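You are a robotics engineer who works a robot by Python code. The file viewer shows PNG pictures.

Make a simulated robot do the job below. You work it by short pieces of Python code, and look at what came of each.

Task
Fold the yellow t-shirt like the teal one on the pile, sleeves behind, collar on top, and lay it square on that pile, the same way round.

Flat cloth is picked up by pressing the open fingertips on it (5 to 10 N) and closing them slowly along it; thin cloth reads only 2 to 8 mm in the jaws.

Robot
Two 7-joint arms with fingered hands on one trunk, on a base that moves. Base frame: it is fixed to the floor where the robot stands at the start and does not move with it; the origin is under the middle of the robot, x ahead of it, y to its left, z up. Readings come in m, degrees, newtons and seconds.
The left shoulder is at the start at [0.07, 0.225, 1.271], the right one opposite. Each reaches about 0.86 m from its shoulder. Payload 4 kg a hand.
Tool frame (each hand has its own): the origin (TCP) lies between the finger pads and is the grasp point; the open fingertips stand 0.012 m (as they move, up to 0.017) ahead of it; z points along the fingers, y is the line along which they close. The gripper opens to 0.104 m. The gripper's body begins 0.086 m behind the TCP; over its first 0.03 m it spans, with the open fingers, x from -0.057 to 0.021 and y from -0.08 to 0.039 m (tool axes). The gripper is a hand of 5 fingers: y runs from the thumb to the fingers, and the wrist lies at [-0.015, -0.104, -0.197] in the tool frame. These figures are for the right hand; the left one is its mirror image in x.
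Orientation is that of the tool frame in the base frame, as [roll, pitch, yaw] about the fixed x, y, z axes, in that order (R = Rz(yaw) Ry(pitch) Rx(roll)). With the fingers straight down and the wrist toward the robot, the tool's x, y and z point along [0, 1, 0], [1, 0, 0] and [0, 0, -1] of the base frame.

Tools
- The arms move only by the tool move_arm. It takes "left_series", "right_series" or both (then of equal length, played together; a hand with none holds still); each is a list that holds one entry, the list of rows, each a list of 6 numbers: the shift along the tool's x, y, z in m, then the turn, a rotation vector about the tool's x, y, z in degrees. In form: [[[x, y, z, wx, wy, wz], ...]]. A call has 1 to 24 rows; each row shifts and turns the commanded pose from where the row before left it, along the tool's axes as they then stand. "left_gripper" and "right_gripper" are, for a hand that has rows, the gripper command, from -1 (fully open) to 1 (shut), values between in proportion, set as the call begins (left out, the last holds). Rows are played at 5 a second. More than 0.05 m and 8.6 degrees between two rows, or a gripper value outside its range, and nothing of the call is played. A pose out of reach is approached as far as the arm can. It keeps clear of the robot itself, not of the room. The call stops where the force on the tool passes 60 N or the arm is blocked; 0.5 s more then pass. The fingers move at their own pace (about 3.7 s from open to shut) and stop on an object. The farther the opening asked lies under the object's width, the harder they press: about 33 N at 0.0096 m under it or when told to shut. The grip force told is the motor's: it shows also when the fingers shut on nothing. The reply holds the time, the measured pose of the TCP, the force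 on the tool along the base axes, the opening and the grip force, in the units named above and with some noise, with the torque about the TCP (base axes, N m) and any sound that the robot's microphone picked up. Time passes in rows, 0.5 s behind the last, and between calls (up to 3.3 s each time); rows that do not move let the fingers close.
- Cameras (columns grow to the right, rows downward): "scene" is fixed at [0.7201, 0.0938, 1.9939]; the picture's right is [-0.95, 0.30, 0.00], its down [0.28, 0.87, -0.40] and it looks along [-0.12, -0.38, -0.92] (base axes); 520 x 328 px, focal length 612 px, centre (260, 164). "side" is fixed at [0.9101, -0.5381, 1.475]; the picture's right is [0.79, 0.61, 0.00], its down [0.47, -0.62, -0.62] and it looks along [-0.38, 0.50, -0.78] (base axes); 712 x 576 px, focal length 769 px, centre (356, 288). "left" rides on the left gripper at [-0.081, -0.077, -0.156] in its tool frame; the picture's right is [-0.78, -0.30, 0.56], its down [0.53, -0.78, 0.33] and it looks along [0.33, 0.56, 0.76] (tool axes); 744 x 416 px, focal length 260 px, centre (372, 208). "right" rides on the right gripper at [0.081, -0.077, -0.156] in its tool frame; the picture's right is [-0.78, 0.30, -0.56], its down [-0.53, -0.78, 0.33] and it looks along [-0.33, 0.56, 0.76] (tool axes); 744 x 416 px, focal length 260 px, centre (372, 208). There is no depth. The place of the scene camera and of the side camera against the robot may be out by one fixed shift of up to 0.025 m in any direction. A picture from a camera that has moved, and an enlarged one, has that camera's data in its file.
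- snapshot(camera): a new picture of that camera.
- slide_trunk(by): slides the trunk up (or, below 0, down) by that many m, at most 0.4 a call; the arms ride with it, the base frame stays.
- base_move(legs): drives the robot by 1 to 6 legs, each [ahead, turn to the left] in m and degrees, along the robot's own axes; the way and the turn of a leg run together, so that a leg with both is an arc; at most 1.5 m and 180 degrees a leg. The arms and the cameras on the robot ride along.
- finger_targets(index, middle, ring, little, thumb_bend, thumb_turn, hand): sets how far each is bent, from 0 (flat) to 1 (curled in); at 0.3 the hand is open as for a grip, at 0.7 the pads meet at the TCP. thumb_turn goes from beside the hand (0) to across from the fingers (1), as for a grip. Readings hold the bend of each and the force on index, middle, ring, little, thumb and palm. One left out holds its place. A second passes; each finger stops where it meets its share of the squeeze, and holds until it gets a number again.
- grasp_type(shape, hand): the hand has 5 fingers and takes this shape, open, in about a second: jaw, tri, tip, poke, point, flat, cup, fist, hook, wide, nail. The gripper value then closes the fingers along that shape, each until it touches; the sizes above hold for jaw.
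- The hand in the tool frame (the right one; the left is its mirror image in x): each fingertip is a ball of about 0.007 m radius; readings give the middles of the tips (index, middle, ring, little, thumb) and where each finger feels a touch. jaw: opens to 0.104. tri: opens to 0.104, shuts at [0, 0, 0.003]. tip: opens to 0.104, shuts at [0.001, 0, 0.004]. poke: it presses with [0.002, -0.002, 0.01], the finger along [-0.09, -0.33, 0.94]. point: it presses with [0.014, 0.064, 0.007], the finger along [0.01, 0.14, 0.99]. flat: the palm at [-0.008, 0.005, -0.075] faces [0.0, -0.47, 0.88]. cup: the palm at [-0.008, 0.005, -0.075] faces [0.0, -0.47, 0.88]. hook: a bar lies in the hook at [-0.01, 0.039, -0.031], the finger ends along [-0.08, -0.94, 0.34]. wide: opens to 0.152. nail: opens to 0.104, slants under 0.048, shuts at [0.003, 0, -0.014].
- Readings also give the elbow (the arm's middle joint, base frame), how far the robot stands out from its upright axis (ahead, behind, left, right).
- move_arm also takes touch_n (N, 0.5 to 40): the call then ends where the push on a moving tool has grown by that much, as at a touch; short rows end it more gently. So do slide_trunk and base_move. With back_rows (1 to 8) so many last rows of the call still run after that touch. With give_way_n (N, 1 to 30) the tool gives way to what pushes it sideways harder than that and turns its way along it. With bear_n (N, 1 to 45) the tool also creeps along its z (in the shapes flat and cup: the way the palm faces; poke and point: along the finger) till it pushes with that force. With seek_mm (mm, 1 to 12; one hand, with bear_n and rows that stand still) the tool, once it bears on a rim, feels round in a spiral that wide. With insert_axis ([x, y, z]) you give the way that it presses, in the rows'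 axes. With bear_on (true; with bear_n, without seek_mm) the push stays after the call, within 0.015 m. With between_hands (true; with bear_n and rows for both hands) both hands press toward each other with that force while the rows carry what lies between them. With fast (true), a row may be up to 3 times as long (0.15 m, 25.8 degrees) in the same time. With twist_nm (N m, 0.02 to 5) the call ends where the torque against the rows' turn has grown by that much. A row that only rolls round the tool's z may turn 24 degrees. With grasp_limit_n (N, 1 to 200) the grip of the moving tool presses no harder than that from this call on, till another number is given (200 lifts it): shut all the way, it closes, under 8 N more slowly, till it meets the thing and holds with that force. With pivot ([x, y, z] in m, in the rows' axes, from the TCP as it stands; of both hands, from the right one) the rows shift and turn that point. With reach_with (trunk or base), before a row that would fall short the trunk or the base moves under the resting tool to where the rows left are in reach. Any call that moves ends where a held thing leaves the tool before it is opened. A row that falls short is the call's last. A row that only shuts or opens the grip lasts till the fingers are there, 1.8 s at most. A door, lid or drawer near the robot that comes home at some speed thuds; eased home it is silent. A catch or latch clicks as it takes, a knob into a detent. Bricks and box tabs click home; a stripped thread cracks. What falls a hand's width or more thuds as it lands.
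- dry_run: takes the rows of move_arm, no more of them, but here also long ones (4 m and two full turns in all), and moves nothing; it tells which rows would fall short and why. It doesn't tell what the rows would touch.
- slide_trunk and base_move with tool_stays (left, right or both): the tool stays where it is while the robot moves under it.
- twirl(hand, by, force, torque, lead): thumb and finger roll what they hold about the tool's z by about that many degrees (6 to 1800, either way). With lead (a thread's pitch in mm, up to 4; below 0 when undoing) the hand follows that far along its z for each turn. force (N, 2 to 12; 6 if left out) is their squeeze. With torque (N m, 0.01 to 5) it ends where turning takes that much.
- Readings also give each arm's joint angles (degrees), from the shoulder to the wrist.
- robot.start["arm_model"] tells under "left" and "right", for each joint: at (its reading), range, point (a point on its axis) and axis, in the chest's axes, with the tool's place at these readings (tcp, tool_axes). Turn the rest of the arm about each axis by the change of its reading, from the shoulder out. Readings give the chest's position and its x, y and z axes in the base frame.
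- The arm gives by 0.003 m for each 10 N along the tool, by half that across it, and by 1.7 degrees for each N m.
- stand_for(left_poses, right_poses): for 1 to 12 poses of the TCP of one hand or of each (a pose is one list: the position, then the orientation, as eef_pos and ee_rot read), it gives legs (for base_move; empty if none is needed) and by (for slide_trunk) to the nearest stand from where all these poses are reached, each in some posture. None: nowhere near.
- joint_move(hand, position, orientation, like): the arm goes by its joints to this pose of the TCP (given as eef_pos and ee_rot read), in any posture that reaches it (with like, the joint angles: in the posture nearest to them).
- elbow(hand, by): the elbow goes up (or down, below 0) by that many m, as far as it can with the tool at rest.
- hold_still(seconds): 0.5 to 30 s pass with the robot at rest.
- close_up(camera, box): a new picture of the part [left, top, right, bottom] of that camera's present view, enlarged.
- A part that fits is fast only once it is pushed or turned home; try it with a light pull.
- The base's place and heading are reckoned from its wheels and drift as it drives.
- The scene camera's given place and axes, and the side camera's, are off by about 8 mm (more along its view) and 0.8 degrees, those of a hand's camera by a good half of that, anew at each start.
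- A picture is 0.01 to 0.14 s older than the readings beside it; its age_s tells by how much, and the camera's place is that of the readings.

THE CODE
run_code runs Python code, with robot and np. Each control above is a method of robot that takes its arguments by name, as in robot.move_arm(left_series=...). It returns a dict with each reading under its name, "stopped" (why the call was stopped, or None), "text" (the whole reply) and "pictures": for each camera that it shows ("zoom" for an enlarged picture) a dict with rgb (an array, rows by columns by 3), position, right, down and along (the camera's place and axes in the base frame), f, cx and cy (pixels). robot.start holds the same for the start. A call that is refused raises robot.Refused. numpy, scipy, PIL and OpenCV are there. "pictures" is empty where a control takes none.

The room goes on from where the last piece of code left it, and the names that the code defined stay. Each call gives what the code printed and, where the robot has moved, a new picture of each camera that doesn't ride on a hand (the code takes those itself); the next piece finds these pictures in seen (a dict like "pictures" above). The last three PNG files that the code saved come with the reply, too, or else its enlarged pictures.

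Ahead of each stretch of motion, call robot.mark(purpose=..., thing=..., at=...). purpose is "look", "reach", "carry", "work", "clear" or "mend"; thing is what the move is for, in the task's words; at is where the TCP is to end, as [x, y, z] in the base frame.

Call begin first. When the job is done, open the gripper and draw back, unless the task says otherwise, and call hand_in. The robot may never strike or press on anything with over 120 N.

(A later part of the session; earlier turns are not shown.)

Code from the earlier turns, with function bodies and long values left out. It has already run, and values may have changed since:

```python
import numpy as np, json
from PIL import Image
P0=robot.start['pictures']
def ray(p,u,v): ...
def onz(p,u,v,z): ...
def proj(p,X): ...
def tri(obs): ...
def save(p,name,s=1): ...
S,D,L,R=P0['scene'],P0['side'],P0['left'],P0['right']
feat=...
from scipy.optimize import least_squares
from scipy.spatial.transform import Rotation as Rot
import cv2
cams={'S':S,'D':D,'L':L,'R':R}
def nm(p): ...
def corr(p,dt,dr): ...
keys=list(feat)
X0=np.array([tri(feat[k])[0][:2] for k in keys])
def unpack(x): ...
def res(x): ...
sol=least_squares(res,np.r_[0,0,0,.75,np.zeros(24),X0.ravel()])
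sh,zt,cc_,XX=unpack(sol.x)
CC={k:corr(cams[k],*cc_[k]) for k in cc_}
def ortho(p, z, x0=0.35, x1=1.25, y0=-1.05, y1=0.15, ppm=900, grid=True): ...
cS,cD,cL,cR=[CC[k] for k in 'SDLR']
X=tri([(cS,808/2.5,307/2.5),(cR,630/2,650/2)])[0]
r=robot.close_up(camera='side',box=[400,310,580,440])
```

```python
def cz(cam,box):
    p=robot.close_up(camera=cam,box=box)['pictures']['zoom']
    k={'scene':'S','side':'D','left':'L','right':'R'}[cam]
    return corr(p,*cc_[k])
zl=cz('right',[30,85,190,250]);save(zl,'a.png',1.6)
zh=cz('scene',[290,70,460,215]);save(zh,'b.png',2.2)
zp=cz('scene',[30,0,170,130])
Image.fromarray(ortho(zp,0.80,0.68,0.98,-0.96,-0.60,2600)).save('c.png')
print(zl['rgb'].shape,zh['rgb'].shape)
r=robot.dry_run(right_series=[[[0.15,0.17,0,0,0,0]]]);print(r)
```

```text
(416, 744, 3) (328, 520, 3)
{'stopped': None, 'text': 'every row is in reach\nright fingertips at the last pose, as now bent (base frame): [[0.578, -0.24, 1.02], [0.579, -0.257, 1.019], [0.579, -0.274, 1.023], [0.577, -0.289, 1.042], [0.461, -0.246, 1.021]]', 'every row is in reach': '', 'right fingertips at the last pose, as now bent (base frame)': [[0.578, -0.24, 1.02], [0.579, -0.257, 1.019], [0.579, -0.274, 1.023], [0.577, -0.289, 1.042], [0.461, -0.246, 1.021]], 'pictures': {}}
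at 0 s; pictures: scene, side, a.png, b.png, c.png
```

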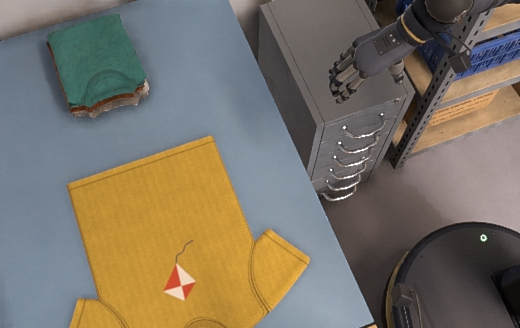

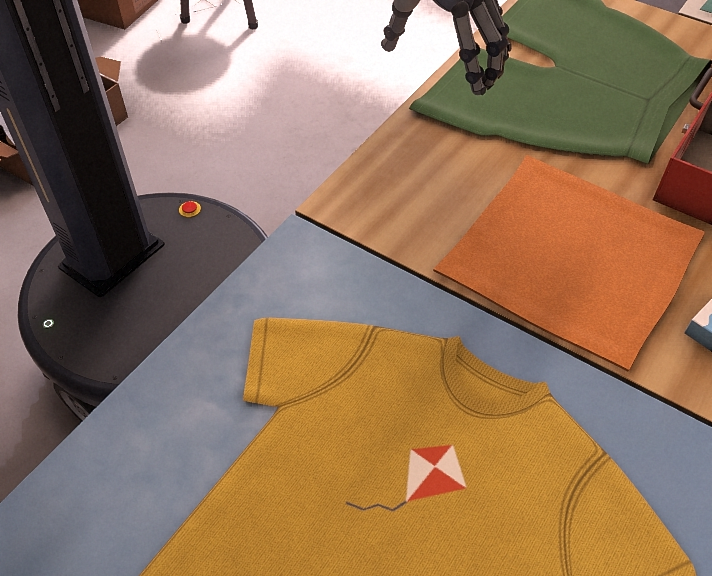

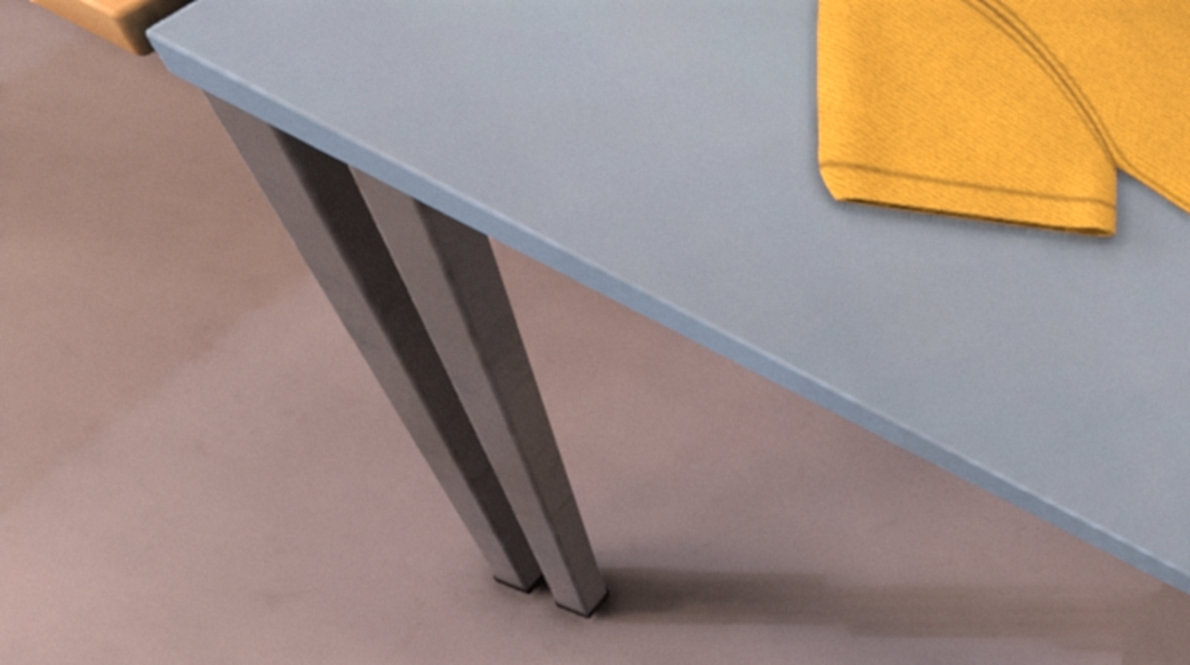

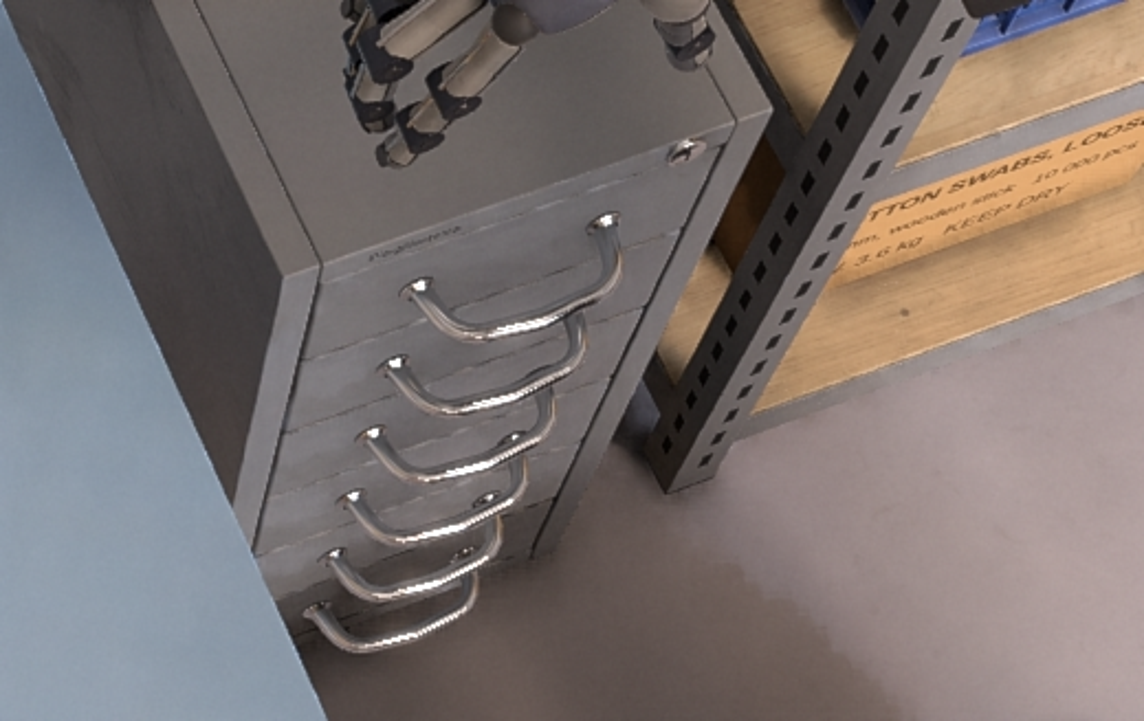

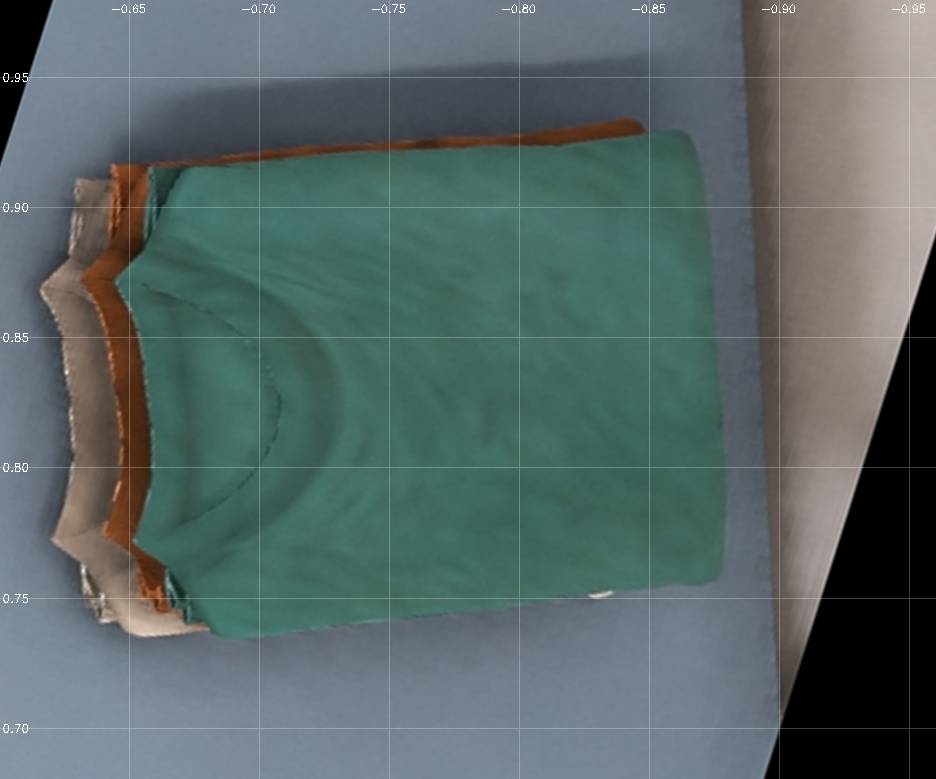

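```python
for u,v in [(590,617),(555,605),(607,592),(530,592)]: print('leg',onz(zl,u/1.6,v/1.6,0).round(3))
def onplane(p,u,v,ax,val):
    o,d=ray(p,u,v); return o+d*(val-o[ax])/d[ax]
print('leg top',onplane(zl,413/1.6,200/1.6,0,0.464).round(3))
print('cab foot',onz(zh,532/2.2,562/2.2,0).round(3),'shelf foot',onz(zh,668/2.2,493/2.2,0).round(3),onz(zh,715/2.2,478/2.2,0).round(3))
F=onz(zh,532/2.2,562/2.2,0)
print('cab top',onplane(zh,772/2.2,110/2.2,1,F[1]).round(3))
for (a,b,c) in [((418,290),(606,220),(535,328)),((314,612),(463,556),(405,645))]:
    A=onplane(zh,a[0]/2.2,a[1]/2.2,1,F[1]+.01);print(A.round(3),onz(zh,b[0]/2.2,b[1]/2.2,A[2]).round(3),onz(zh,c[0]/2.2,c[1]/2.2,A[2]).round(3))
print('upright',onplane(zh,945/2.2,0,1,-0.57).round(3))
AM=robot.start['arm_model']
def fk(side,q):
    m=AM[side];T=np.eye(4);pts=[]
    for i in range(7):
        a=np.array(m['axis'][i]);a=a/np.linalg.norm(a);p=np.array(m['point'][i])
        pts.append((T@np.r_[p,1])[:3])
        M=Rot.from_rotvec(a*np.radians(q[i]-m['at'][i])).as_matrix()
        Ti=np.eye(4);Ti[:3,:3]=M;Ti[:3,3]=p-M@p;T=T@Ti
    return (T@np.r_[m['tcp'],1])[:3],T[:3,:3]@np.array(m['tool_axes']).T,pts
print(fk('right',AM['right']['at'])[:2])
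```

```text
leg [ 0.463 -0.055  0.   ]
leg [ 0.46  -0.028  0.   ]
leg [ 0.487 -0.051  0.   ]
leg [ 0.461 -0.008  0.   ]
leg top [ 0.464 -0.056  0.667]
cab foot [ 0.102 -0.547  0.   ] shelf foot [-0.011 -0.567 -0.   ] [-0.048 -0.567  0.   ]
cab top [ 0.08  -0.547  0.616]
[ 0.272 -0.537  0.542] [ 0.159 -0.546  0.542] [ 0.22  -0.497  0.542]
[ 0.278 -0.537  0.066] [ 0.166 -0.544  0.066] [ 0.227 -0.496  0.066]
upright [-0.023 -0.57   0.639]
(array([ 0.3495, -0.3963, -0.2482]), array([[ 0.,  1.,  0.],
       [ 1.,  0.,  0.],
       [ 0.,  0., -1.]]))
at 0 s; pictures: none, as the robot has not moved
```

```python
from scipy.spatial.transform import Slerp
R0=np.array([[0,1,0],[1,0,0],[0,0,-1.]])
def ori(head=0,tilt=0,lean=0):
    # head: heading of tool y; tilt>0 fingers point forward; lean about heading axis
    return Rot.from_euler('z',head,degrees=True).as_matrix()@Rot.from_euler('x',lean,degrees=True).as_matrix()@Rot.from_euler('y',-tilt,degrees=True).as_matrix()@R0
def meas(r,s): return np.array(r[s+'_eef_pos'],float),Rot.from_euler('xyz',r[s+'_ee_rot'],degrees=True).as_matrix()
CMD={s:meas(robot.start,s) for s in ('left','right')}
def sync(r,sides=('left','right')):
    for s in sides: CMD[s]=meas(r,s)
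def rows_of(start,poses):
    p,M=start;out=[]
    for q,N in poses:
        out.append([float(x) for x in np.r_[M.T@(q-p),np.degrees(Rot.from_matrix(M.T@N).as_rotvec())]]);p,M=q,N
    return out
from scipy.interpolate import PchipInterpolator
def path(start,wps,n,knots=None,ease=True):
    P=np.array([start[0]]+[w[0] for w in wps]);RR=Rot.from_matrix([start[1]]+[w[1] for w in wps])
    if knots is None:
        d=np.linalg.norm(np.diff(P,axis=0),axis=1)+1e-4+0.1*np.array([(RR[i].inv()*RR[i+1]).magnitude() for i in range(len(P)-1)])
        knots=np.r_[0,np.cumsum(d)]
    knots=np.array(knots,float)/knots[-1]
    t=np.arange(1,n+1)/n
    if ease: t=0.5*t+0.5*(3*t*t-2*t**3)
    t=np.clip(t,0,1)
    return list(zip(PchipInterpolator(knots,P)(t),Slerp(knots,RR)(t).as_matrix()))
def show(r):
    print('t',r.get('clock'),'stopped',r['stopped'],r.get('robot x, y, heading'),'chest',r.get('chest position'))
    for s in ('left','right'):
        print(s,r[s+'_eef_pos'],r[s+'_ee_rot'],'F',r[s+'_ft_force'],'w',r[s+'_gripper_width'],'g',r[s+'_grip_force'],'ff',r[s+'_finger forces'],'\n   q',r[s+'_joint angles'],'elb',r[s+'_elbow'])
LAST=robot.start
def play(left=None,right=None,dry=False,**kw):
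    global LAST
    a={}
    if left is not None: a['left_series']=[rows_of(CMD['left'],left)]
    if right is not None: a['right_series']=[rows_of(CMD['right'],right)]
    if dry:
        for k,v in a.items():
            v=np.array(v[0]);print(k,'max step',np.linalg.norm(v[:,:3],axis=1).max().round(3),np.linalg.norm(v[:,3:],axis=1).max().round(1))
        r=robot.dry_run(**a);print(r['text'].split('fingertips')[0]);return r
    r=robot.move_arm(**a,**kw);LAST=r
    for s,v in (('left',left),('right',right)):
        if v is not None:
            CMD[s]=v[-1]
            if r['stopped'] or 'bear_n' in kw or 'touch_n' in kw or np.linalg.norm(v[-1][0]-meas(r,s)[0])>0.006: CMD[s]=meas(r,s)
    return r
def gw(w): return 1-2*w/0.104
robot.mark(purpose='reach',thing='yellow t-shirt',at=[0.50,-0.25,0.99])
pl=path(CMD['left'],[(np.array([0.49,0.11,0.99]),ori(0))],8)
pr=path(CMD['right'],[(np.array([0.50,-0.25,0.99]),ori(5))],8)
r=play(pl,pr,left_gripper=gw(0.068),right_gripper=gw(0.068));print(r['text'])
```

```text
clock: 1.1
left_eef_pos: [0.5567, 0.0794, 0.9893]
left_ee_rot: [-179.9, 0.0, 90.0]
left_ft_force: [0.1, 0.4, -1.5]
left_ft_torque: [-0.19, -0.02, -0.01]
left_gripper_width: 0.064
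left_grip_force: 29.3
left_shape: jaw
left_bend: [0.44, 0.43, 0.43, 0.44, 0.47, 0.99]
left_finger forces: [0.0, 0.0, 0.0, 0.1, 0.0, 0.0]
left_fingertips: [[-0.0059, 0.0398, 0.0033], [0.0109, 0.0418, 0.0039], [0.0273, 0.0423, 0.0], [0.0433, 0.0431, -0.0132], [-0.0004, -0.0352, 0.0034]]
left_joint angles: [33.6, 9.1, -32.7, 107.1, 5.9, -99.3, 34.4]
left_elbow: [0.265, 0.267, 1.009]
right_eef_pos: [0.3747, -0.3726, 1.0162]
right_ee_rot: [-179.7, 0.2, 90.7]
right_ft_force: [0.0, 0.4, 2.1]
right_ft_torque: [-0.08, 0.16, -0.04]
right_gripper_width: 0.0662
right_grip_force: 28.8
right_shape: jaw
right_bend: [0.44, 0.43, 0.44, 0.44, 0.46, 0.99]
right_finger forces: [0.1, 0.0, 0.1, 0.0, 0.0, 0.1]
right_fingertips: [[0.0067, 0.0416, 0.0039], [-0.0103, 0.0434, 0.0044], [-0.027, 0.0426, 0.0005], [-0.0439, 0.0435, -0.0131], [-0.0002, -0.037, 0.003]]
right_joint angles: [-26.2, 54.5, 31.2, 138.3, 52.6, -79.5, 23.8]
right_elbow: [0.004, -0.5, 1.1]
left joints allow a turn about the tool's z of: [210.0, -40.0]
right joints allow a turn about the tool's z of: [50.0, -220.0]
the right forearm leant on something, up to 22 N
trunk travel left (down, up): [-0.767, 0.173]
robot x, y, heading: [0.0008, -0.0002, -0.1]
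stands out: [0.63, 0.27, 0.33, 0.58]
chest position: [0.0004, 0.0004, 1.2719]
chest axes: [[1.0, -0.0002, -0.0003], [0.0002, 1.0, -0.0003], [0.0003, 0.0003, 1.0]]
stops so far: 1
stopped in row 4 (right hand): the arm was blocked; the commanded pose is now the measured one
at 1 s; pictures: scene, side
```

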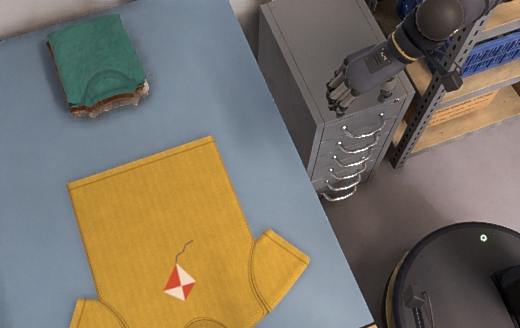

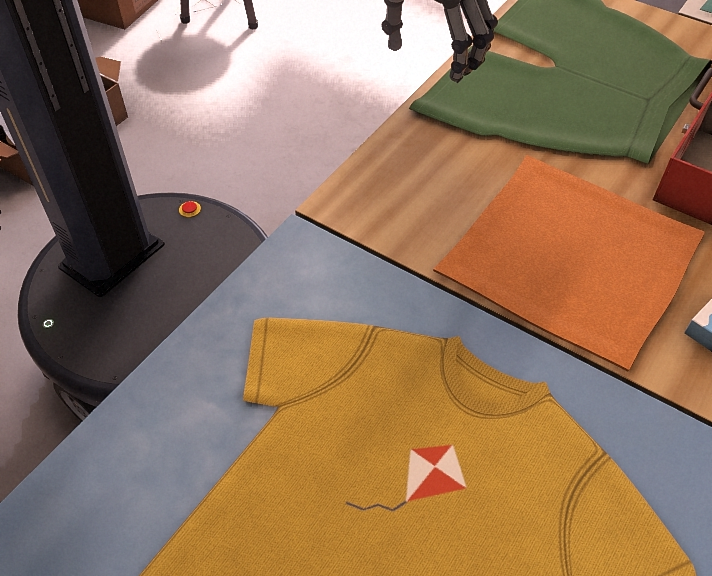

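```python
sync(LAST)
z=cz('scene',[360,0,520,100]);save(z,'a.png',2)
q=LAST['right_joint angles'];p,M,pts=fk('right',q);ch=np.array(LAST['chest position'])
sh_,el_,wr_=pts[1]+ch,pts[3]+ch,pts[5]+ch
print(p+ch,sh_,el_,wr_)
ax=(wr_-sh_)/np.linalg.norm(wr_-sh_)
for a in range(-70,71,10): print(a,(sh_+Rot.from_rotvec(ax*np.radians(a)).apply(el_-sh_)).round(3))
```

```text
[ 0.374636   -0.37239916  1.01602678] [ 0.07020072 -0.2244      1.27200004] [ 0.00469447 -0.49915569  1.10014616] [ 0.27153865 -0.38803281  1.21391494]
-70 [ 0.083 -0.518  1.424]
-60 [ 0.057 -0.535  1.384]
-50 [ 0.036 -0.546  1.34 ]
-40 [ 0.018 -0.55   1.292]
-30 [ 0.007 -0.548  1.243]
-20 [ 0.    -0.538  1.193]
-10 [-0.    -0.522  1.145]
0 [ 0.005 -0.499  1.1  ]
10 [ 0.015 -0.471  1.059]
20 [ 0.031 -0.439  1.023]
30 [ 0.052 -0.403  0.994]
40 [ 0.077 -0.365  0.973]
50 [ 0.106 -0.325  0.959]
60 [ 0.137 -0.285  0.954]
70 [ 0.169 -0.246  0.957]
at 1 s; pictures: a.png
```

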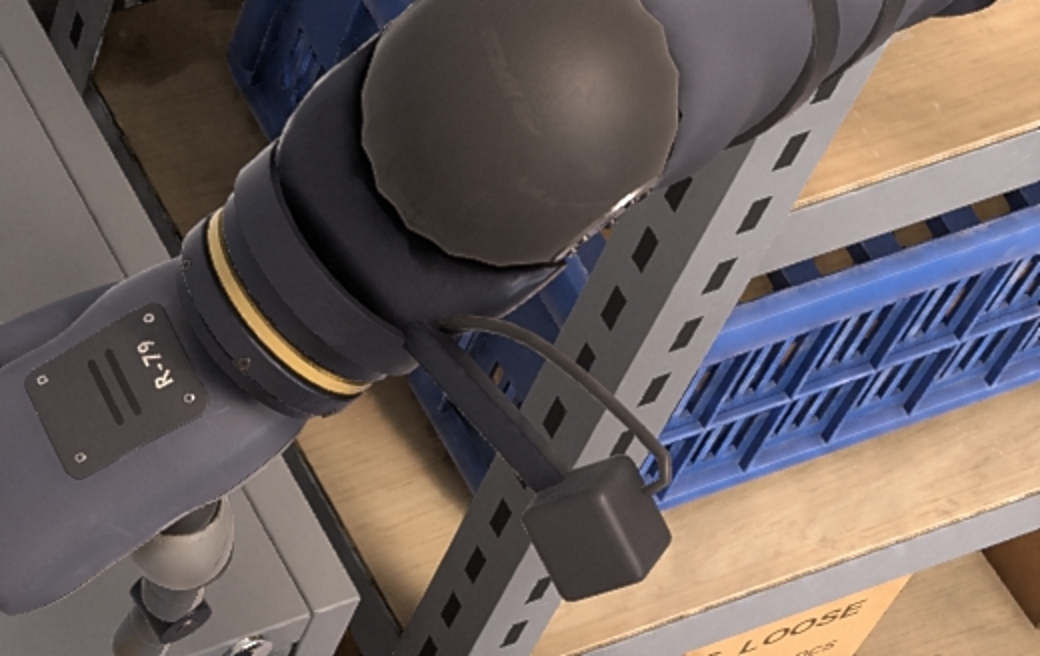

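```python
robot.mark(purpose='mend',thing='right elbow clear of the shelf',at=list(CMD['right'][0]))
r=robot.elbow(hand='right',by=-0.12);LAST=r;show(r);print(r['text'][-500:]);sync(r)
```

```text
t 2.4 stopped None [0.0009, -0.0002, -0.1] chest [0.0007, 0.0005, 1.2718]
left [0.5571, 0.0794, 0.9893] [-180.0, 0.0, 90.0] F [0.2, 0.7, -2.0] w 0.0694 g 0.0 ff [0.1, 0.0, 0.1, 0.1, 0.0, 0.0] 
   q [33.7, 9.1, -32.8, 107.1, 5.9, -99.3, 34.4] elb [0.266, 0.267, 1.009]
right [0.3751, -0.3725, 1.0163] [-179.8, 0.0, 90.7] F [1.1, 0.2, 2.2] w 0.0672 g 0.0 ff [0.0, 0.0, 0.0, 0.0, 0.0, 0.0] 
   q [-3.9, 26.2, 32.0, 138.3, 41.1, -104.9, 0.3] elb [0.067, -0.38, 0.98]
 0.0041], [-0.027, 0.0426, 0.0005], [-0.0439, 0.0435, -0.0131], [0.0009, -0.0418, 0.0018]]
right_joint angles: [-3.9, 26.2, 32.0, 138.3, 41.1, -104.9, 0.3]
right_elbow: [0.067, -0.38, 0.98]
the right forearm leant on something, up to 4 N
trunk travel left (down, up): [-0.767, 0.173]
robot x, y, heading: [0.0009, -0.0002, -0.1]
stands out: [0.63, 0.27, 0.33, 0.46]
chest position: [0.0007, 0.0005, 1.2718]
chest axes: [[1.0, 0.0, -0.0006], [0.0, 1.0, -0.0005], [0.0006, 0.0005, 1.0]]
stops so far: 1
at 2 s; pictures: scene, side
```

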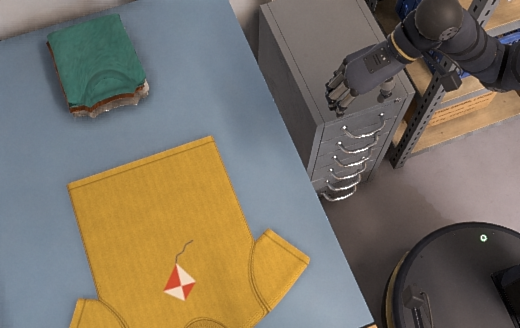

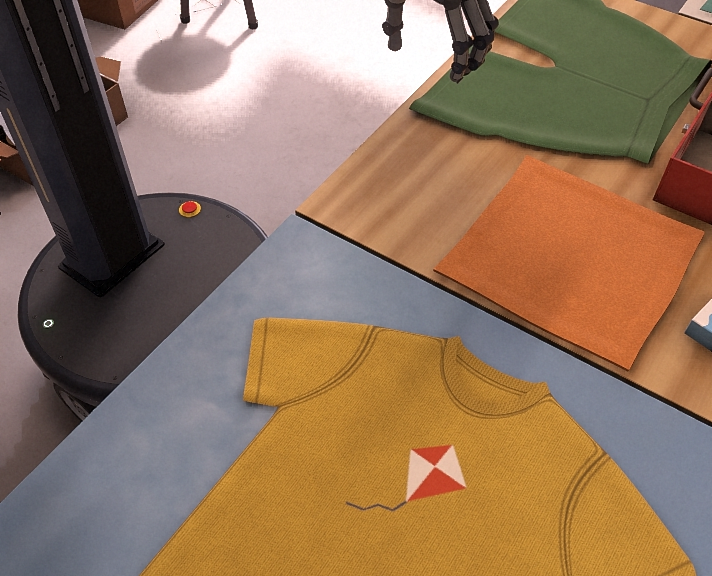

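```python
robot.mark(purpose='reach',thing='yellow t-shirt',at=[0.53,-0.25,0.93])
pl=path(CMD['left'],[(np.array([0.51,0.10,0.93]),ori(5,10))],8)
pr=path(CMD['right'],[(np.array([0.53,-0.25,0.93]),ori(5,15))],8)
r=play(pl,pr);show(r);print(r['text'][-400:])
```

```text
t 4.5 stopped None [0.0009, -0.0002, -0.1] chest [0.0003, 0.0001, 1.2719]
left [0.5098, 0.1, 0.9296] [170.2, -0.1, 94.9] F [1.4, -0.5, -0.3] w 0.0694 g 0.1 ff [0.0, 0.1, 0.0, 0.0, 0.0, 0.0] 
   q [18.0, 17.3, -39.0, 117.8, -8.5, -87.5, 45.7] elb [0.183, 0.311, 0.973]
right [0.5294, -0.2495, 0.9301] [165.3, 0.1, 95.2] F [0.6, 0.3, 1.4] w 0.0672 g 0.1 ff [0.0, 0.1, 0.0, 0.0, 0.1, 0.0] 
   q [2.6, 14.8, 0.5, 118.7, 15.0, -68.8, 2.3] elb [0.105, -0.309, 0.954]
09, 0.954]
left joints allow a turn about the tool's z of: [250.0, -60.0]
right joints allow a turn about the tool's z of: [40.0, -220.0]
trunk travel left (down, up): [-0.767, 0.173]
robot x, y, heading: [0.0009, -0.0002, -0.1]
stands out: [0.59, 0.27, 0.38, 0.37]
chest position: [0.0003, 0.0001, 1.2719]
chest axes: [[1.0, 0.0, -0.0003], [0.0, 1.0, -0.0001], [0.0003, 0.0001, 1.0]]
stops so far: 1
at 4 s; pictures: scene, side
```

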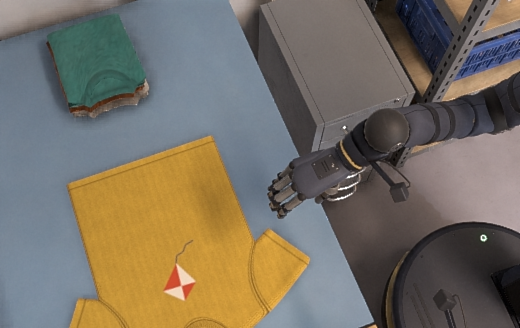

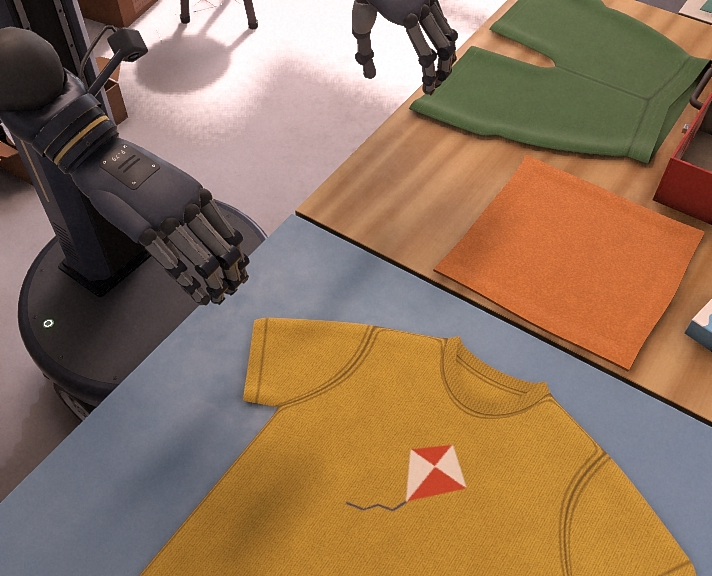

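```python
robot.mark(purpose='reach',thing='yellow t-shirt',at=[0.70,-0.48,0.93])
r=robot.base_move(legs=[[0,-44],[0.268,0],[0,40]]);LAST=r;sync(r);show(r);print(r['text'][-400:])
def snap(c):
    k={'scene':'S','side':'D','left':'L','right':'R'}[c]
    return robot.snapshot(camera=c)['pictures'][c]
L1,R1=snap('left'),snap('right');save(L1,'a.png',2);save(R1,'b.png',2)
```

```text
t 10.4 stopped None [0.1945, -0.1925, -3.8] chest [0.1952, -0.1904, 1.2719]
left [0.7105, -0.1277, 0.9298] [170.0, -0.1, 90.7] F [-0.2, -0.2, -0.4] w 0.0694 g 0.0 ff [0.0, 0.0, 0.0, 0.0, 0.0, 0.0] 
   q [17.9, 17.2, -39.0, 117.8, -8.7, -87.3, 45.7] elb [0.4, 0.107, 0.973]
right [0.7051, -0.4777, 0.9303] [165.2, -0.2, 91.0] F [1.2, 1.0, 0.2] w 0.0672 g 0.1 ff [0.1, 0.1, 0.0, 0.0, 0.0, 0.0] 
   q [2.6, 14.7, 0.6, 118.7, 15.1, -68.6, 2.4] elb [0.277, -0.506, 0.954]
0.0009, -0.0418, 0.0018]]
right_joint angles: [2.6, 14.7, 0.6, 118.7, 15.1, -68.6, 2.4]
right_elbow: [0.277, -0.506, 0.954]
trunk travel left (down, up): [-0.767, 0.173]
robot x, y, heading: [0.1945, -0.1925, -3.8]
stands out: [0.59, 0.27, 0.38, 0.37]
chest position: [0.1952, -0.1904, 1.2719]
chest axes: [[0.9974, -0.0719, -0.0002], [0.0719, 0.9974, 0.0005], [0.0001, -0.0005, 1.0]]
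stops so far: 1
at 10 s; pictures: scene, side, a.png, b.png
```

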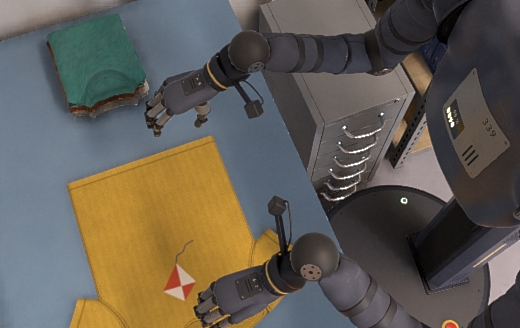

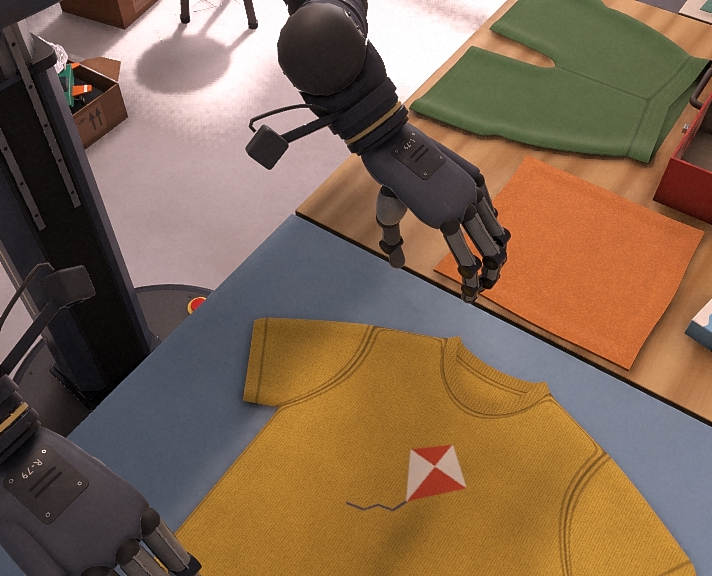

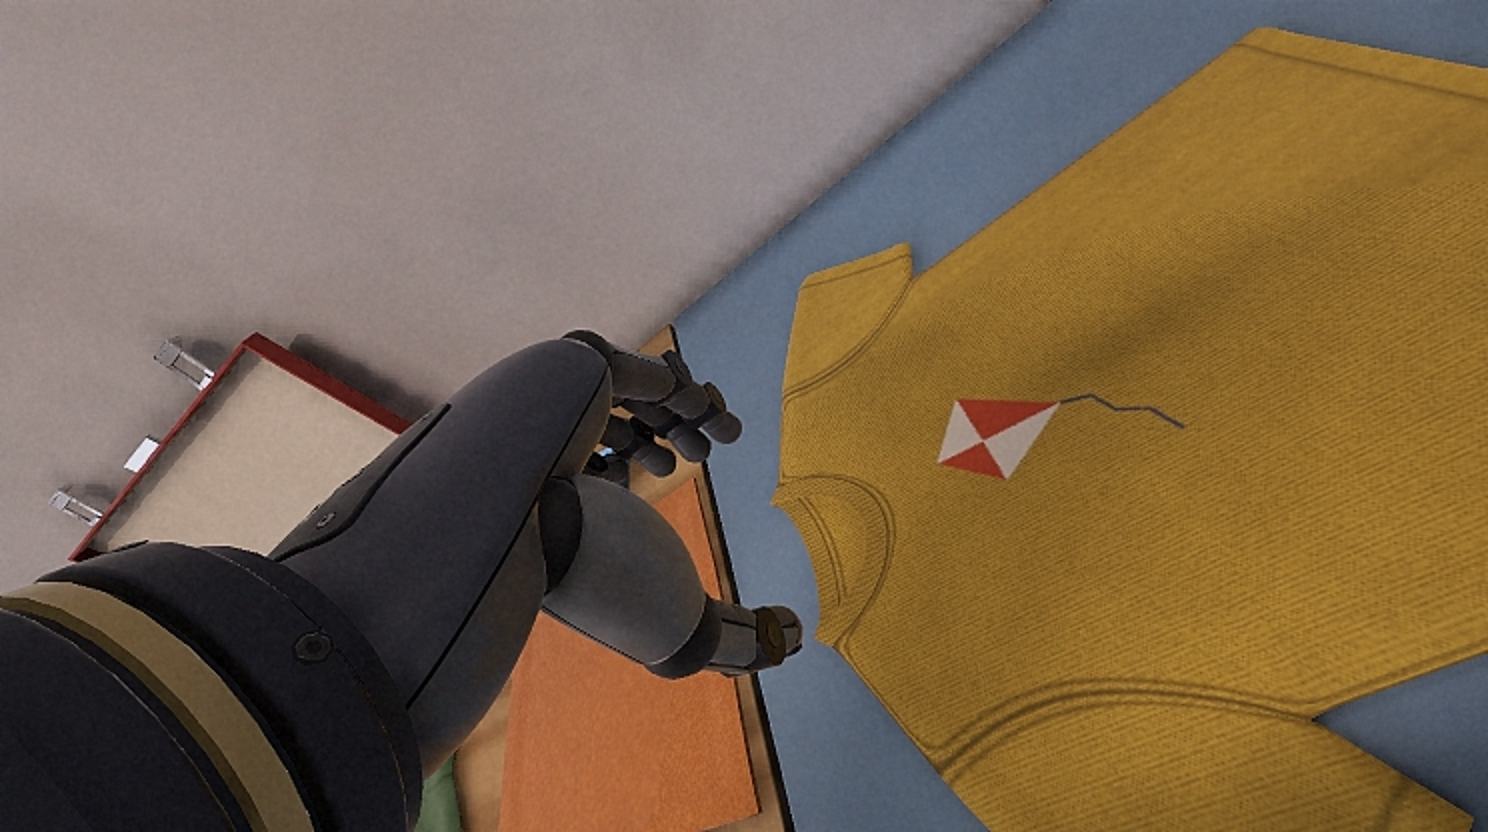

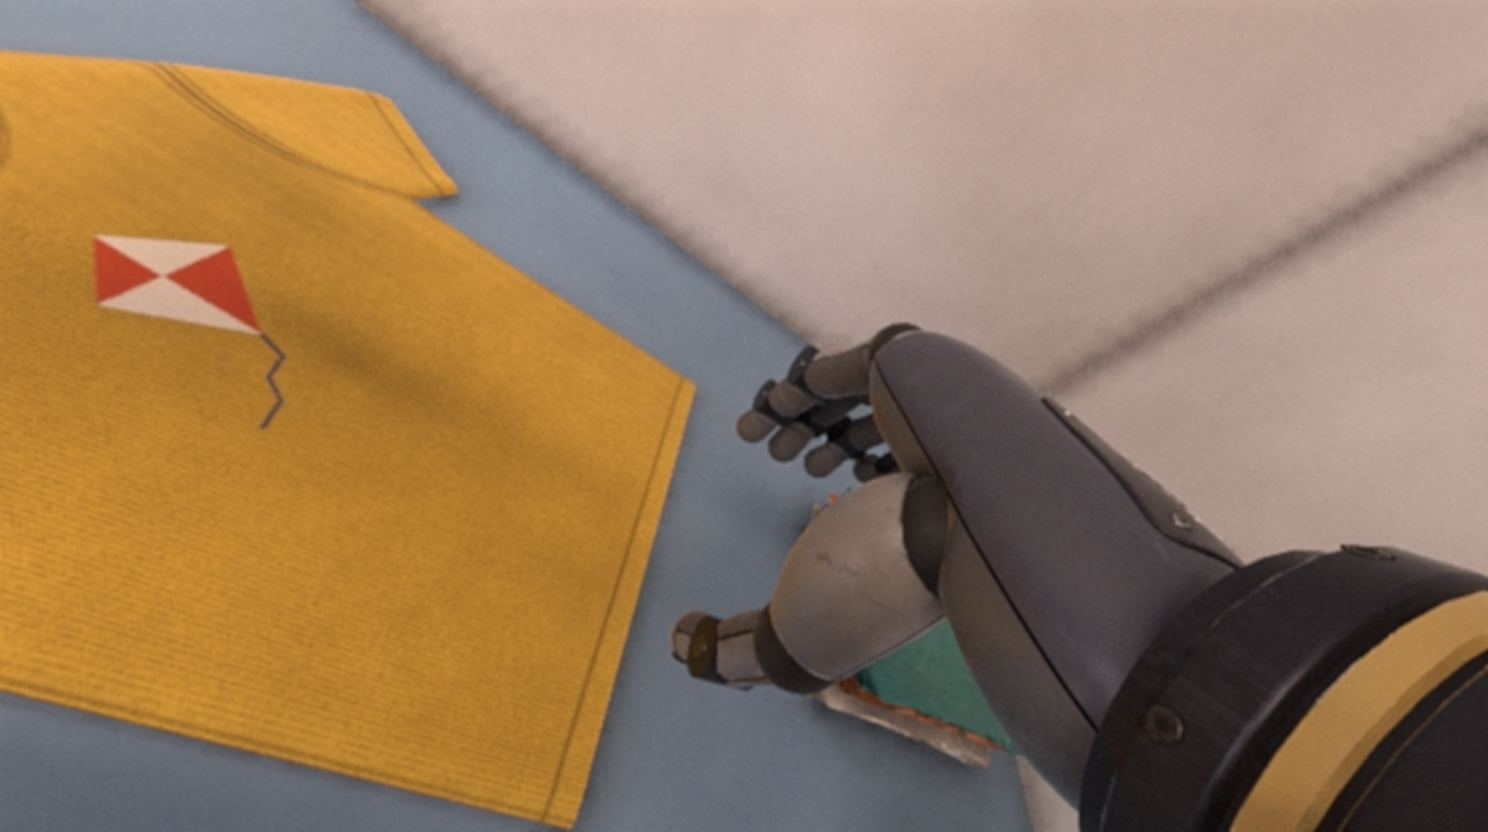

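```python
obs={k:[(nm(p),u,v) for p,u,v in o] for k,o in feat.items()}
new={'kite_c':[('L1',984,441),('R1',163,276)],'kite_b':[('L1',1060,402),('R1',262,334)],'kite_t':[('L1',937,463),('R1',94,235)],
'npit':[('L1',1311,718)],'fhem':[('L1',1259,27),('R1',697,384)],'fsl_bot':[('L1',909,242),('R1',459,192)],'ncol':[('L1',815,636)],'fcol':[('L1',771,503)],'nsl_bot':[('L1',1474,819)]}
for k,o in new.items(): obs[k]+=[(c,u/2,v/2) for c,u,v in o]
obs['nhem']=[('S',529/2.5,338/2.5),('R1',573/2,829/2)]
obs['tail']=[('S',482/2.5,601/2.5),('D',346,503),('L',1303/2,91/2),('R',645/2,207/2),('L1',1184/2,428/2),('R1',262/2,429/2)]
obs['fsl_top']=[('L',897/2,72/2),('R',652/2,13/2),('L1',802/2,277/2),('R1',391/2,98/2)]
obs['fpit']=[('S',246/2.5,750/2.5),('R1',416/2,200/2),('L1',913/2,278/2)]
keys=list(obs)
raw=dict(cams,L1=L1,R1=R1)
def corrl(p,d): # correction in camera-local axes
    B=np.array([p['right'],p['down'],p['along']]).T
    return corr(p,B@d[:3],B@d[3:])
def drift(p,e):
    M=Rot.from_euler('z',e[2]).as_matrix();pos=np.array(p['position'])
    return corr(p,M@pos-pos+[e[0],e[1],0],np.array([0,0,e[2]]))
def build(x):
    sh=x[:3];e=x[28:31];c={}
    for i,k in enumerate('SDLR'):
        d=x[4+6*i:10+6*i]
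        if k in 'SD': c[k]=drift(corr(raw[k],d[:3]+sh,d[3:]),e)
        else: c[k]=drift(corrl(raw[k],d),e);c[k+'1']=corrl(raw[k+'1'],d)
    return c
def res2(x):
    r=list(x[:3]/0.014)+list(x[28:31]/[.015,.015,.03])
    for i,k in enumerate('SDLR'):
        d=x[4+6*i:10+6*i];s=1 if k in 'SD' else .55
        r+=list(d[:3]/(0.006*s))+list(d[3:]/(np.radians(.55)*s))
    c=build(x);X=x[31:].reshape(-1,2)
    for j,k in enumerate(keys):
        for n,u,v in obs[k]: r+=list((proj(c[n],[*X[j],x[3]-(0.004 if k=='tabcorner' else 0)])-[u,v])/0.8)
    return np.array(r)
X0=np.array([onz(raw[obs[k][0][0]],*obs[k][0][1:],.75)[:2] for k in keys])
sol=least_squares(res2,np.r_[0,0,0,.75,np.zeros(27),X0.ravel()],loss='soft_l1')
CX=sol.x.copy();print(sol.cost,'z',CX[3],'drift',CX[28:30],np.degrees(CX[30]))
FP=dict(zip(keys,CX[31:].reshape(-1,2)))
for k,v in FP.items(): print(k,v.round(4))
def fix(p,cam):
    i=['scene','side','left','right'].index(cam);d=CX[4+6*i:10+6*i]
    return drift(corr(p,d[:3]+CX[:3],d[3:]),CX[28:31]) if i<2 else corrl(p,d)
def snap(c): return fix(robot.snapshot(camera=c)['pictures'][c],c)
def cz(c,box): return fix(robot.close_up(camera=c,box=box)['pictures']['zoom'],c)
hc=(FP['nhem']+FP['fhem'])/2;cc=(FP['ncol']+FP['fcol'])/2
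V=(cc-hc)/np.linalg.norm(cc-hc);U=np.array([V[1],-V[0]]);print(cc,hc,np.degrees(np.arctan2(U[1],U[0])))
for k,v in FP.items(): print(k,np.round([(v-cc)@U,(v-cc)@V],3))
cl=fix(L1,'left')
for u,v in [(945,778),(834,647),(783,400)]:
    X=onz(cl,u/2,v/2,CX[3])[:2];print(np.round([(X-cc)@U,(X-cc)@V],3))
```

```text
28.284239034675338 z 0.7600626649786258 drift [0.00555917 0.00103876] -0.17344611626762124
kite_c [ 0.7862 -0.2114]
kite_b [ 0.7845 -0.259 ]
kite_t [ 0.7877 -0.1801]
nsl_top [ 0.5197 -0.1827]
nsl_bot [ 0.5816 -0.2715]
npit [ 0.6164 -0.2541]
tabcorner [ 0.4441 -0.0231]
fhem [ 0.9614 -0.4997]
fsl_bot [ 0.9895 -0.2505]
ncol [ 0.72   -0.0623]
fcol [ 0.8285 -0.0567]
nhem [ 0.6317 -0.5181]
tail [ 0.7383 -0.2956]
fsl_top [ 1.0436 -0.1569]
fpit [ 0.9508 -0.237 ]
[ 0.77429152 -0.05948645] [ 0.79651055 -0.50892651] 2.830235111945049
kite_c [ 0.004 -0.152]
kite_b [ 0.  -0.2]
kite_t [ 0.007 -0.121]
nsl_top [-0.26 -0.11]
nsl_bot [-0.203 -0.202]
npit [-0.167 -0.187]
tabcorner [-0.328  0.053]
fhem [ 0.165 -0.449]
fsl_bot [ 0.206 -0.201]
ncol [-0.054 -0.   ]
fcol [0.054 0.   ]
nhem [-0.165 -0.451]
tail [-0.048 -0.234]
fsl_top [ 0.264 -0.111]
fpit [ 0.168 -0.186]
[-0.144 -0.043]
[-0.065 -0.01 ]
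[ 0.139 -0.041]
at 10 s; pictures: none, as the robot has not moved
```

```python
def sp(u,v,z): return np.r_[cc+u*U+v*V,z]
HD=2.8
gl,gr=sp(-0.086,-0.050,0.79),sp(-0.086,-0.424,0.79)
robot.mark(purpose='reach',thing='yellow t-shirt, near fold line',at=list(gr))
pl=path(CMD['left'],[(gl,ori(HD))],8);pr=path(CMD['right'],[(gr,ori(HD))],8)
r=play(pl,pr);show(r)
L2,R2=snap('left'),snap('right')
def mark(p,pts,name,s=2):
    im=cv2.resize(p['rgb'],None,fx=s,fy=s,interpolation=cv2.INTER_CUBIC)
    for X in pts:
        u,v=proj(p,X)*s;cv2.circle(im,(int(u),int(v)),4,(255,0,255),-1)
    Image.fromarray(im).save(name)
pts=[np.r_[v,0.757] for v in FP.values()]+[np.r_[gl[:2],.757],np.r_[gr[:2],.757]]
mark(L2,pts,'a.png');mark(R2,pts,'b.png')
```

```text
t 12.4 stopped None [0.1945, -0.1925, -3.8] chest [0.1952, -0.19, 1.2721]
left [0.6902, -0.1138, 0.7892] [-179.9, 0.1, 92.8] F [-0.6, 0.2, 1.4] w 0.0694 g 0.1 ff [0.0, 0.0, 0.0, 0.1, 0.0, 0.0] 
   q [10.8, 17.5, -39.2, 101.1, -7.1, -73.3, 50.2] elb [0.362, 0.111, 0.962]
right [0.7095, -0.4871, 0.7897] [-179.8, 0.0, 92.5] F [0.0, -0.3, 2.8] w 0.0672 g 0.0 ff [0.1, 0.0, 0.1, 0.0, 0.0, 0.0] 
   q [6.2, 14.7, -4.0, 94.2, 16.3, -62.4, -1.9] elb [0.297, -0.505, 0.957]
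at 12 s; pictures: scene, side, a.png, b.png
```

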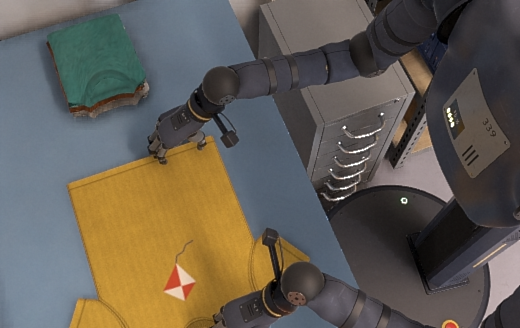

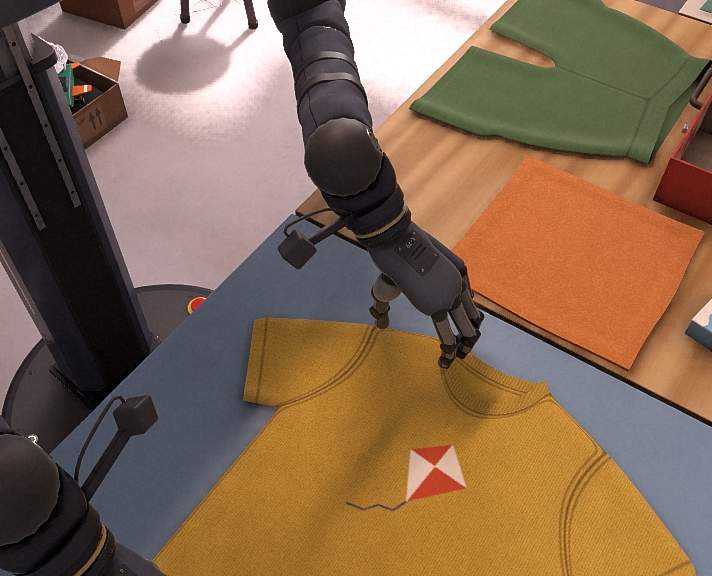

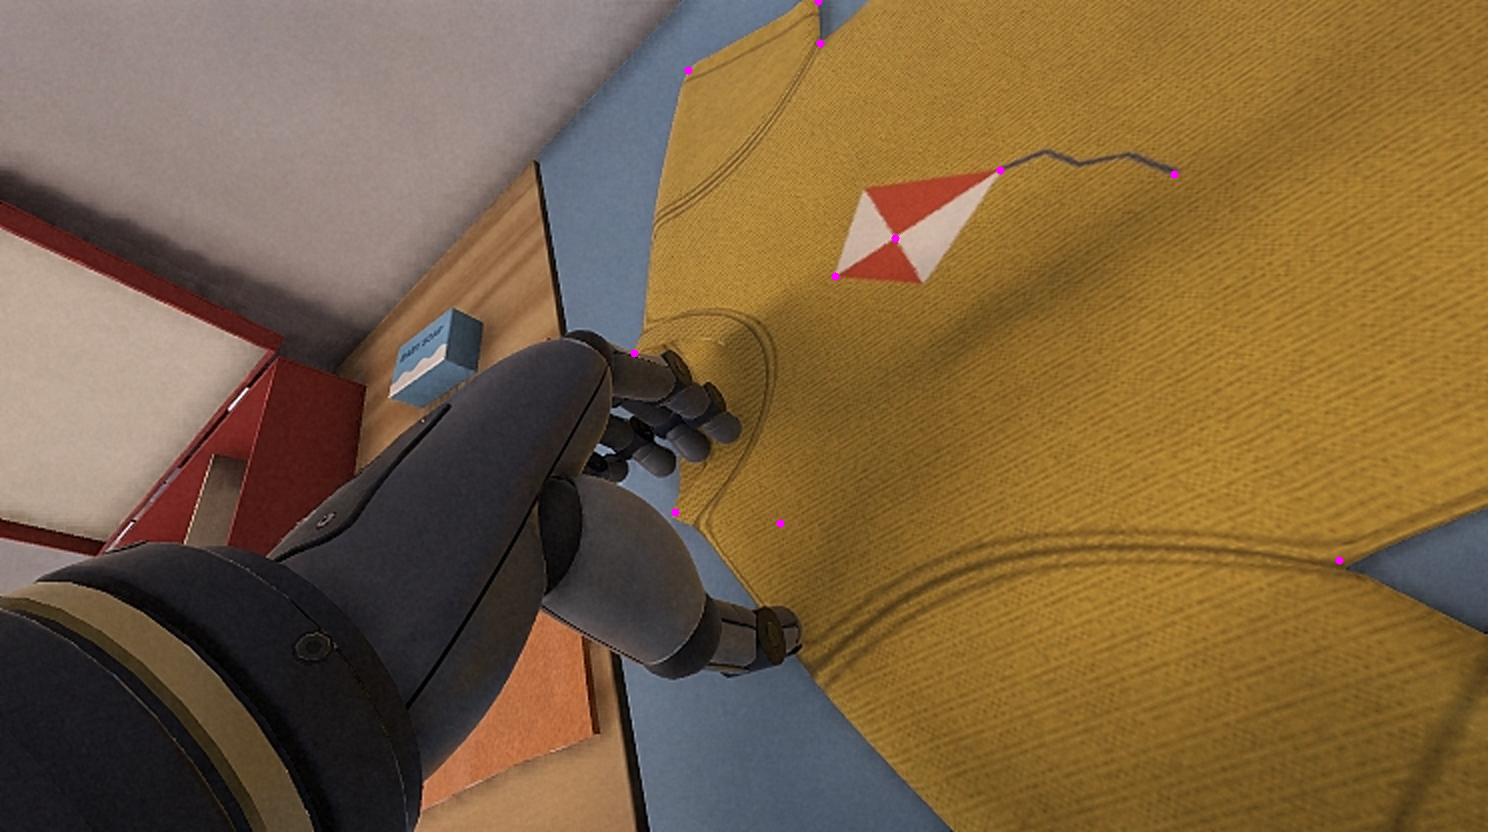

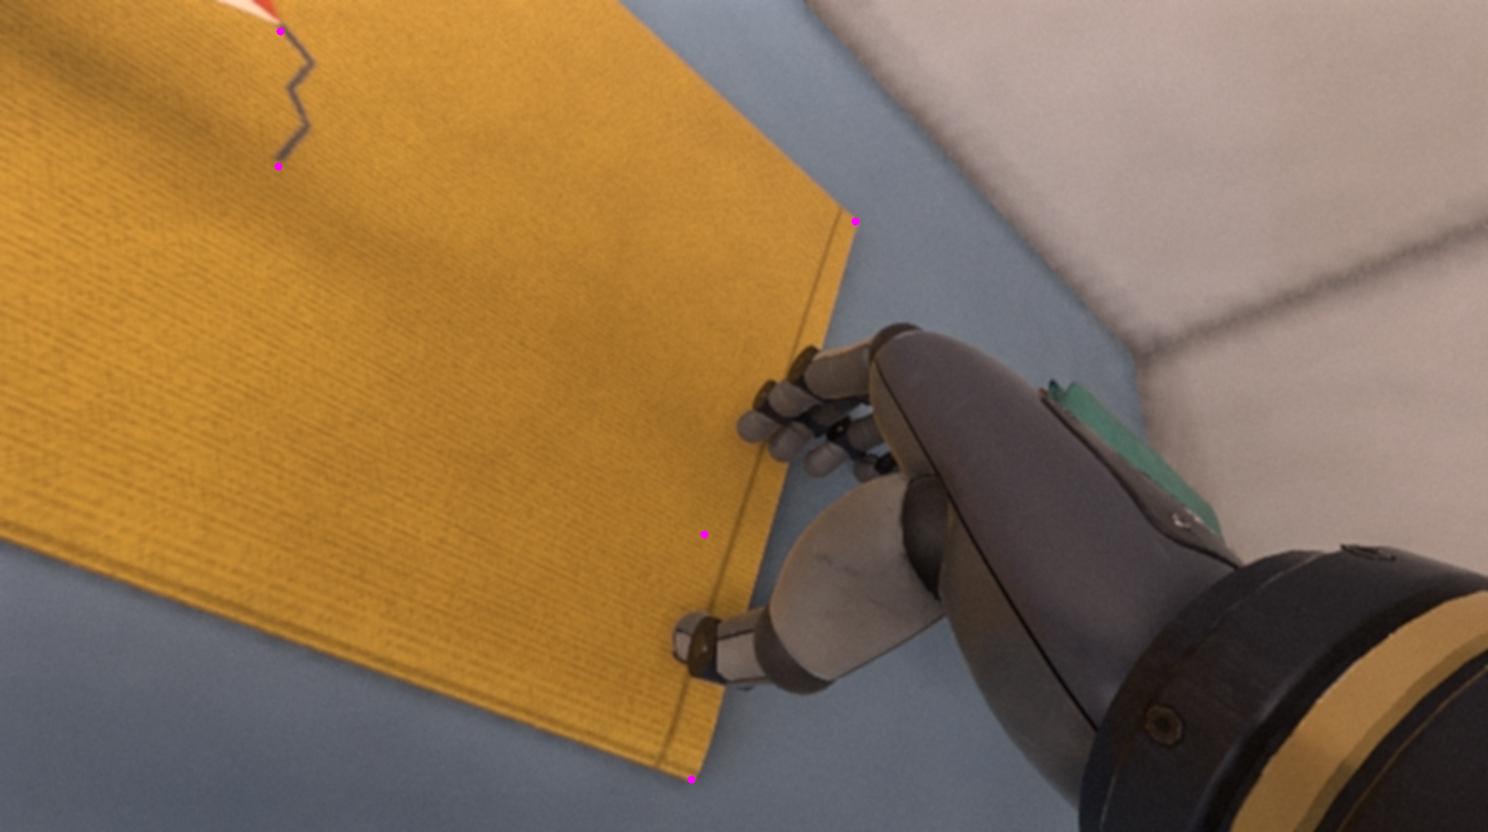

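```python
gl[2]=gr[2]=0.776
pl=path(CMD['left'],[(gl,ori(HD,1.5))],2);pr=path(CMD['right'],[(gr,ori(HD,1.5))],2)
robot.mark(purpose='reach',thing='yellow t-shirt, near fold line',at=[gr[0],gr[1],0.765])
r=play(pl+[pl[-1]]*6,pr+[pr[-1]]*6,bear_n=7);show(r);print(r['text'][-600:])
print(r['left_fingertips'],r['right_fingertips'])
```

```text
t 14.3 stopped None [0.1945, -0.1925, -3.8] chest [0.1948, -0.1898, 1.2721]
left [0.6911, -0.1136, 0.7734] [178.5, 0.2, 92.9] F [0.3, 0.7, 4.3] w 0.0694 g 0.1 ff [0.1, 0.0, 0.0, 0.0, 0.0, 0.1] 
   q [9.7, 17.3, -39.7, 98.7, -9.8, -69.3, 51.9] elb [0.356, 0.11, 0.96]
right [0.709, -0.4871, 0.7733] [178.6, 0.1, 92.5] F [1.0, -0.4, 3.6] w 0.0672 g 0.1 ff [0.0, 0.0, 0.0, 0.0, 0.0, 0.0] 
   q [5.0, 14.4, -4.0, 92.0, 16.2, -57.6, -2.6] elb [0.29, -0.503, 0.955]
0.0118, 0.0406, 0.0041], [-0.027, 0.0426, 0.0005], [-0.0439, 0.0435, -0.0131], [0.0009, -0.0418, 0.0018]]
right_joint angles: [5.0, 14.4, -4.0, 92.0, 16.2, -57.6, -2.6]
right_elbow: [0.29, -0.503, 0.955]
left joints allow a turn about the tool's z of: [230.0, -60.0]
right joints allow a turn about the tool's z of: [40.0, -170.0]
trunk travel left (down, up): [-0.767, 0.173]
robot x, y, heading: [0.1945, -0.1925, -3.8]
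stands out: [0.61, 0.27, 0.38, 0.36]
chest position: [0.1948, -0.1898, 1.2721]
chest axes: [[0.9974, -0.0722, 0.0002], [0.0722, 0.9974, 0.0], [-0.0002, 0.0, 1.0]]
stops so far: 1
[[-0.0062, 0.0412, 0.0038], [0.0109, 0.0408, 0.0043], [0.0273, 0.0423, 0.0], [0.0433, 0.0431, -0.0132], [0.0, -0.0429, 0.003]] [[0.0067, 0.0416, 0.0039], [-0.0118, 0.0406, 0.0041], [-0.027, 0.0426, 0.0005], [-0.0439, 0.0435, -0.0131], [0.0009, -0.0418, 0.0018]]
at 14 s; pictures: scene, side
```

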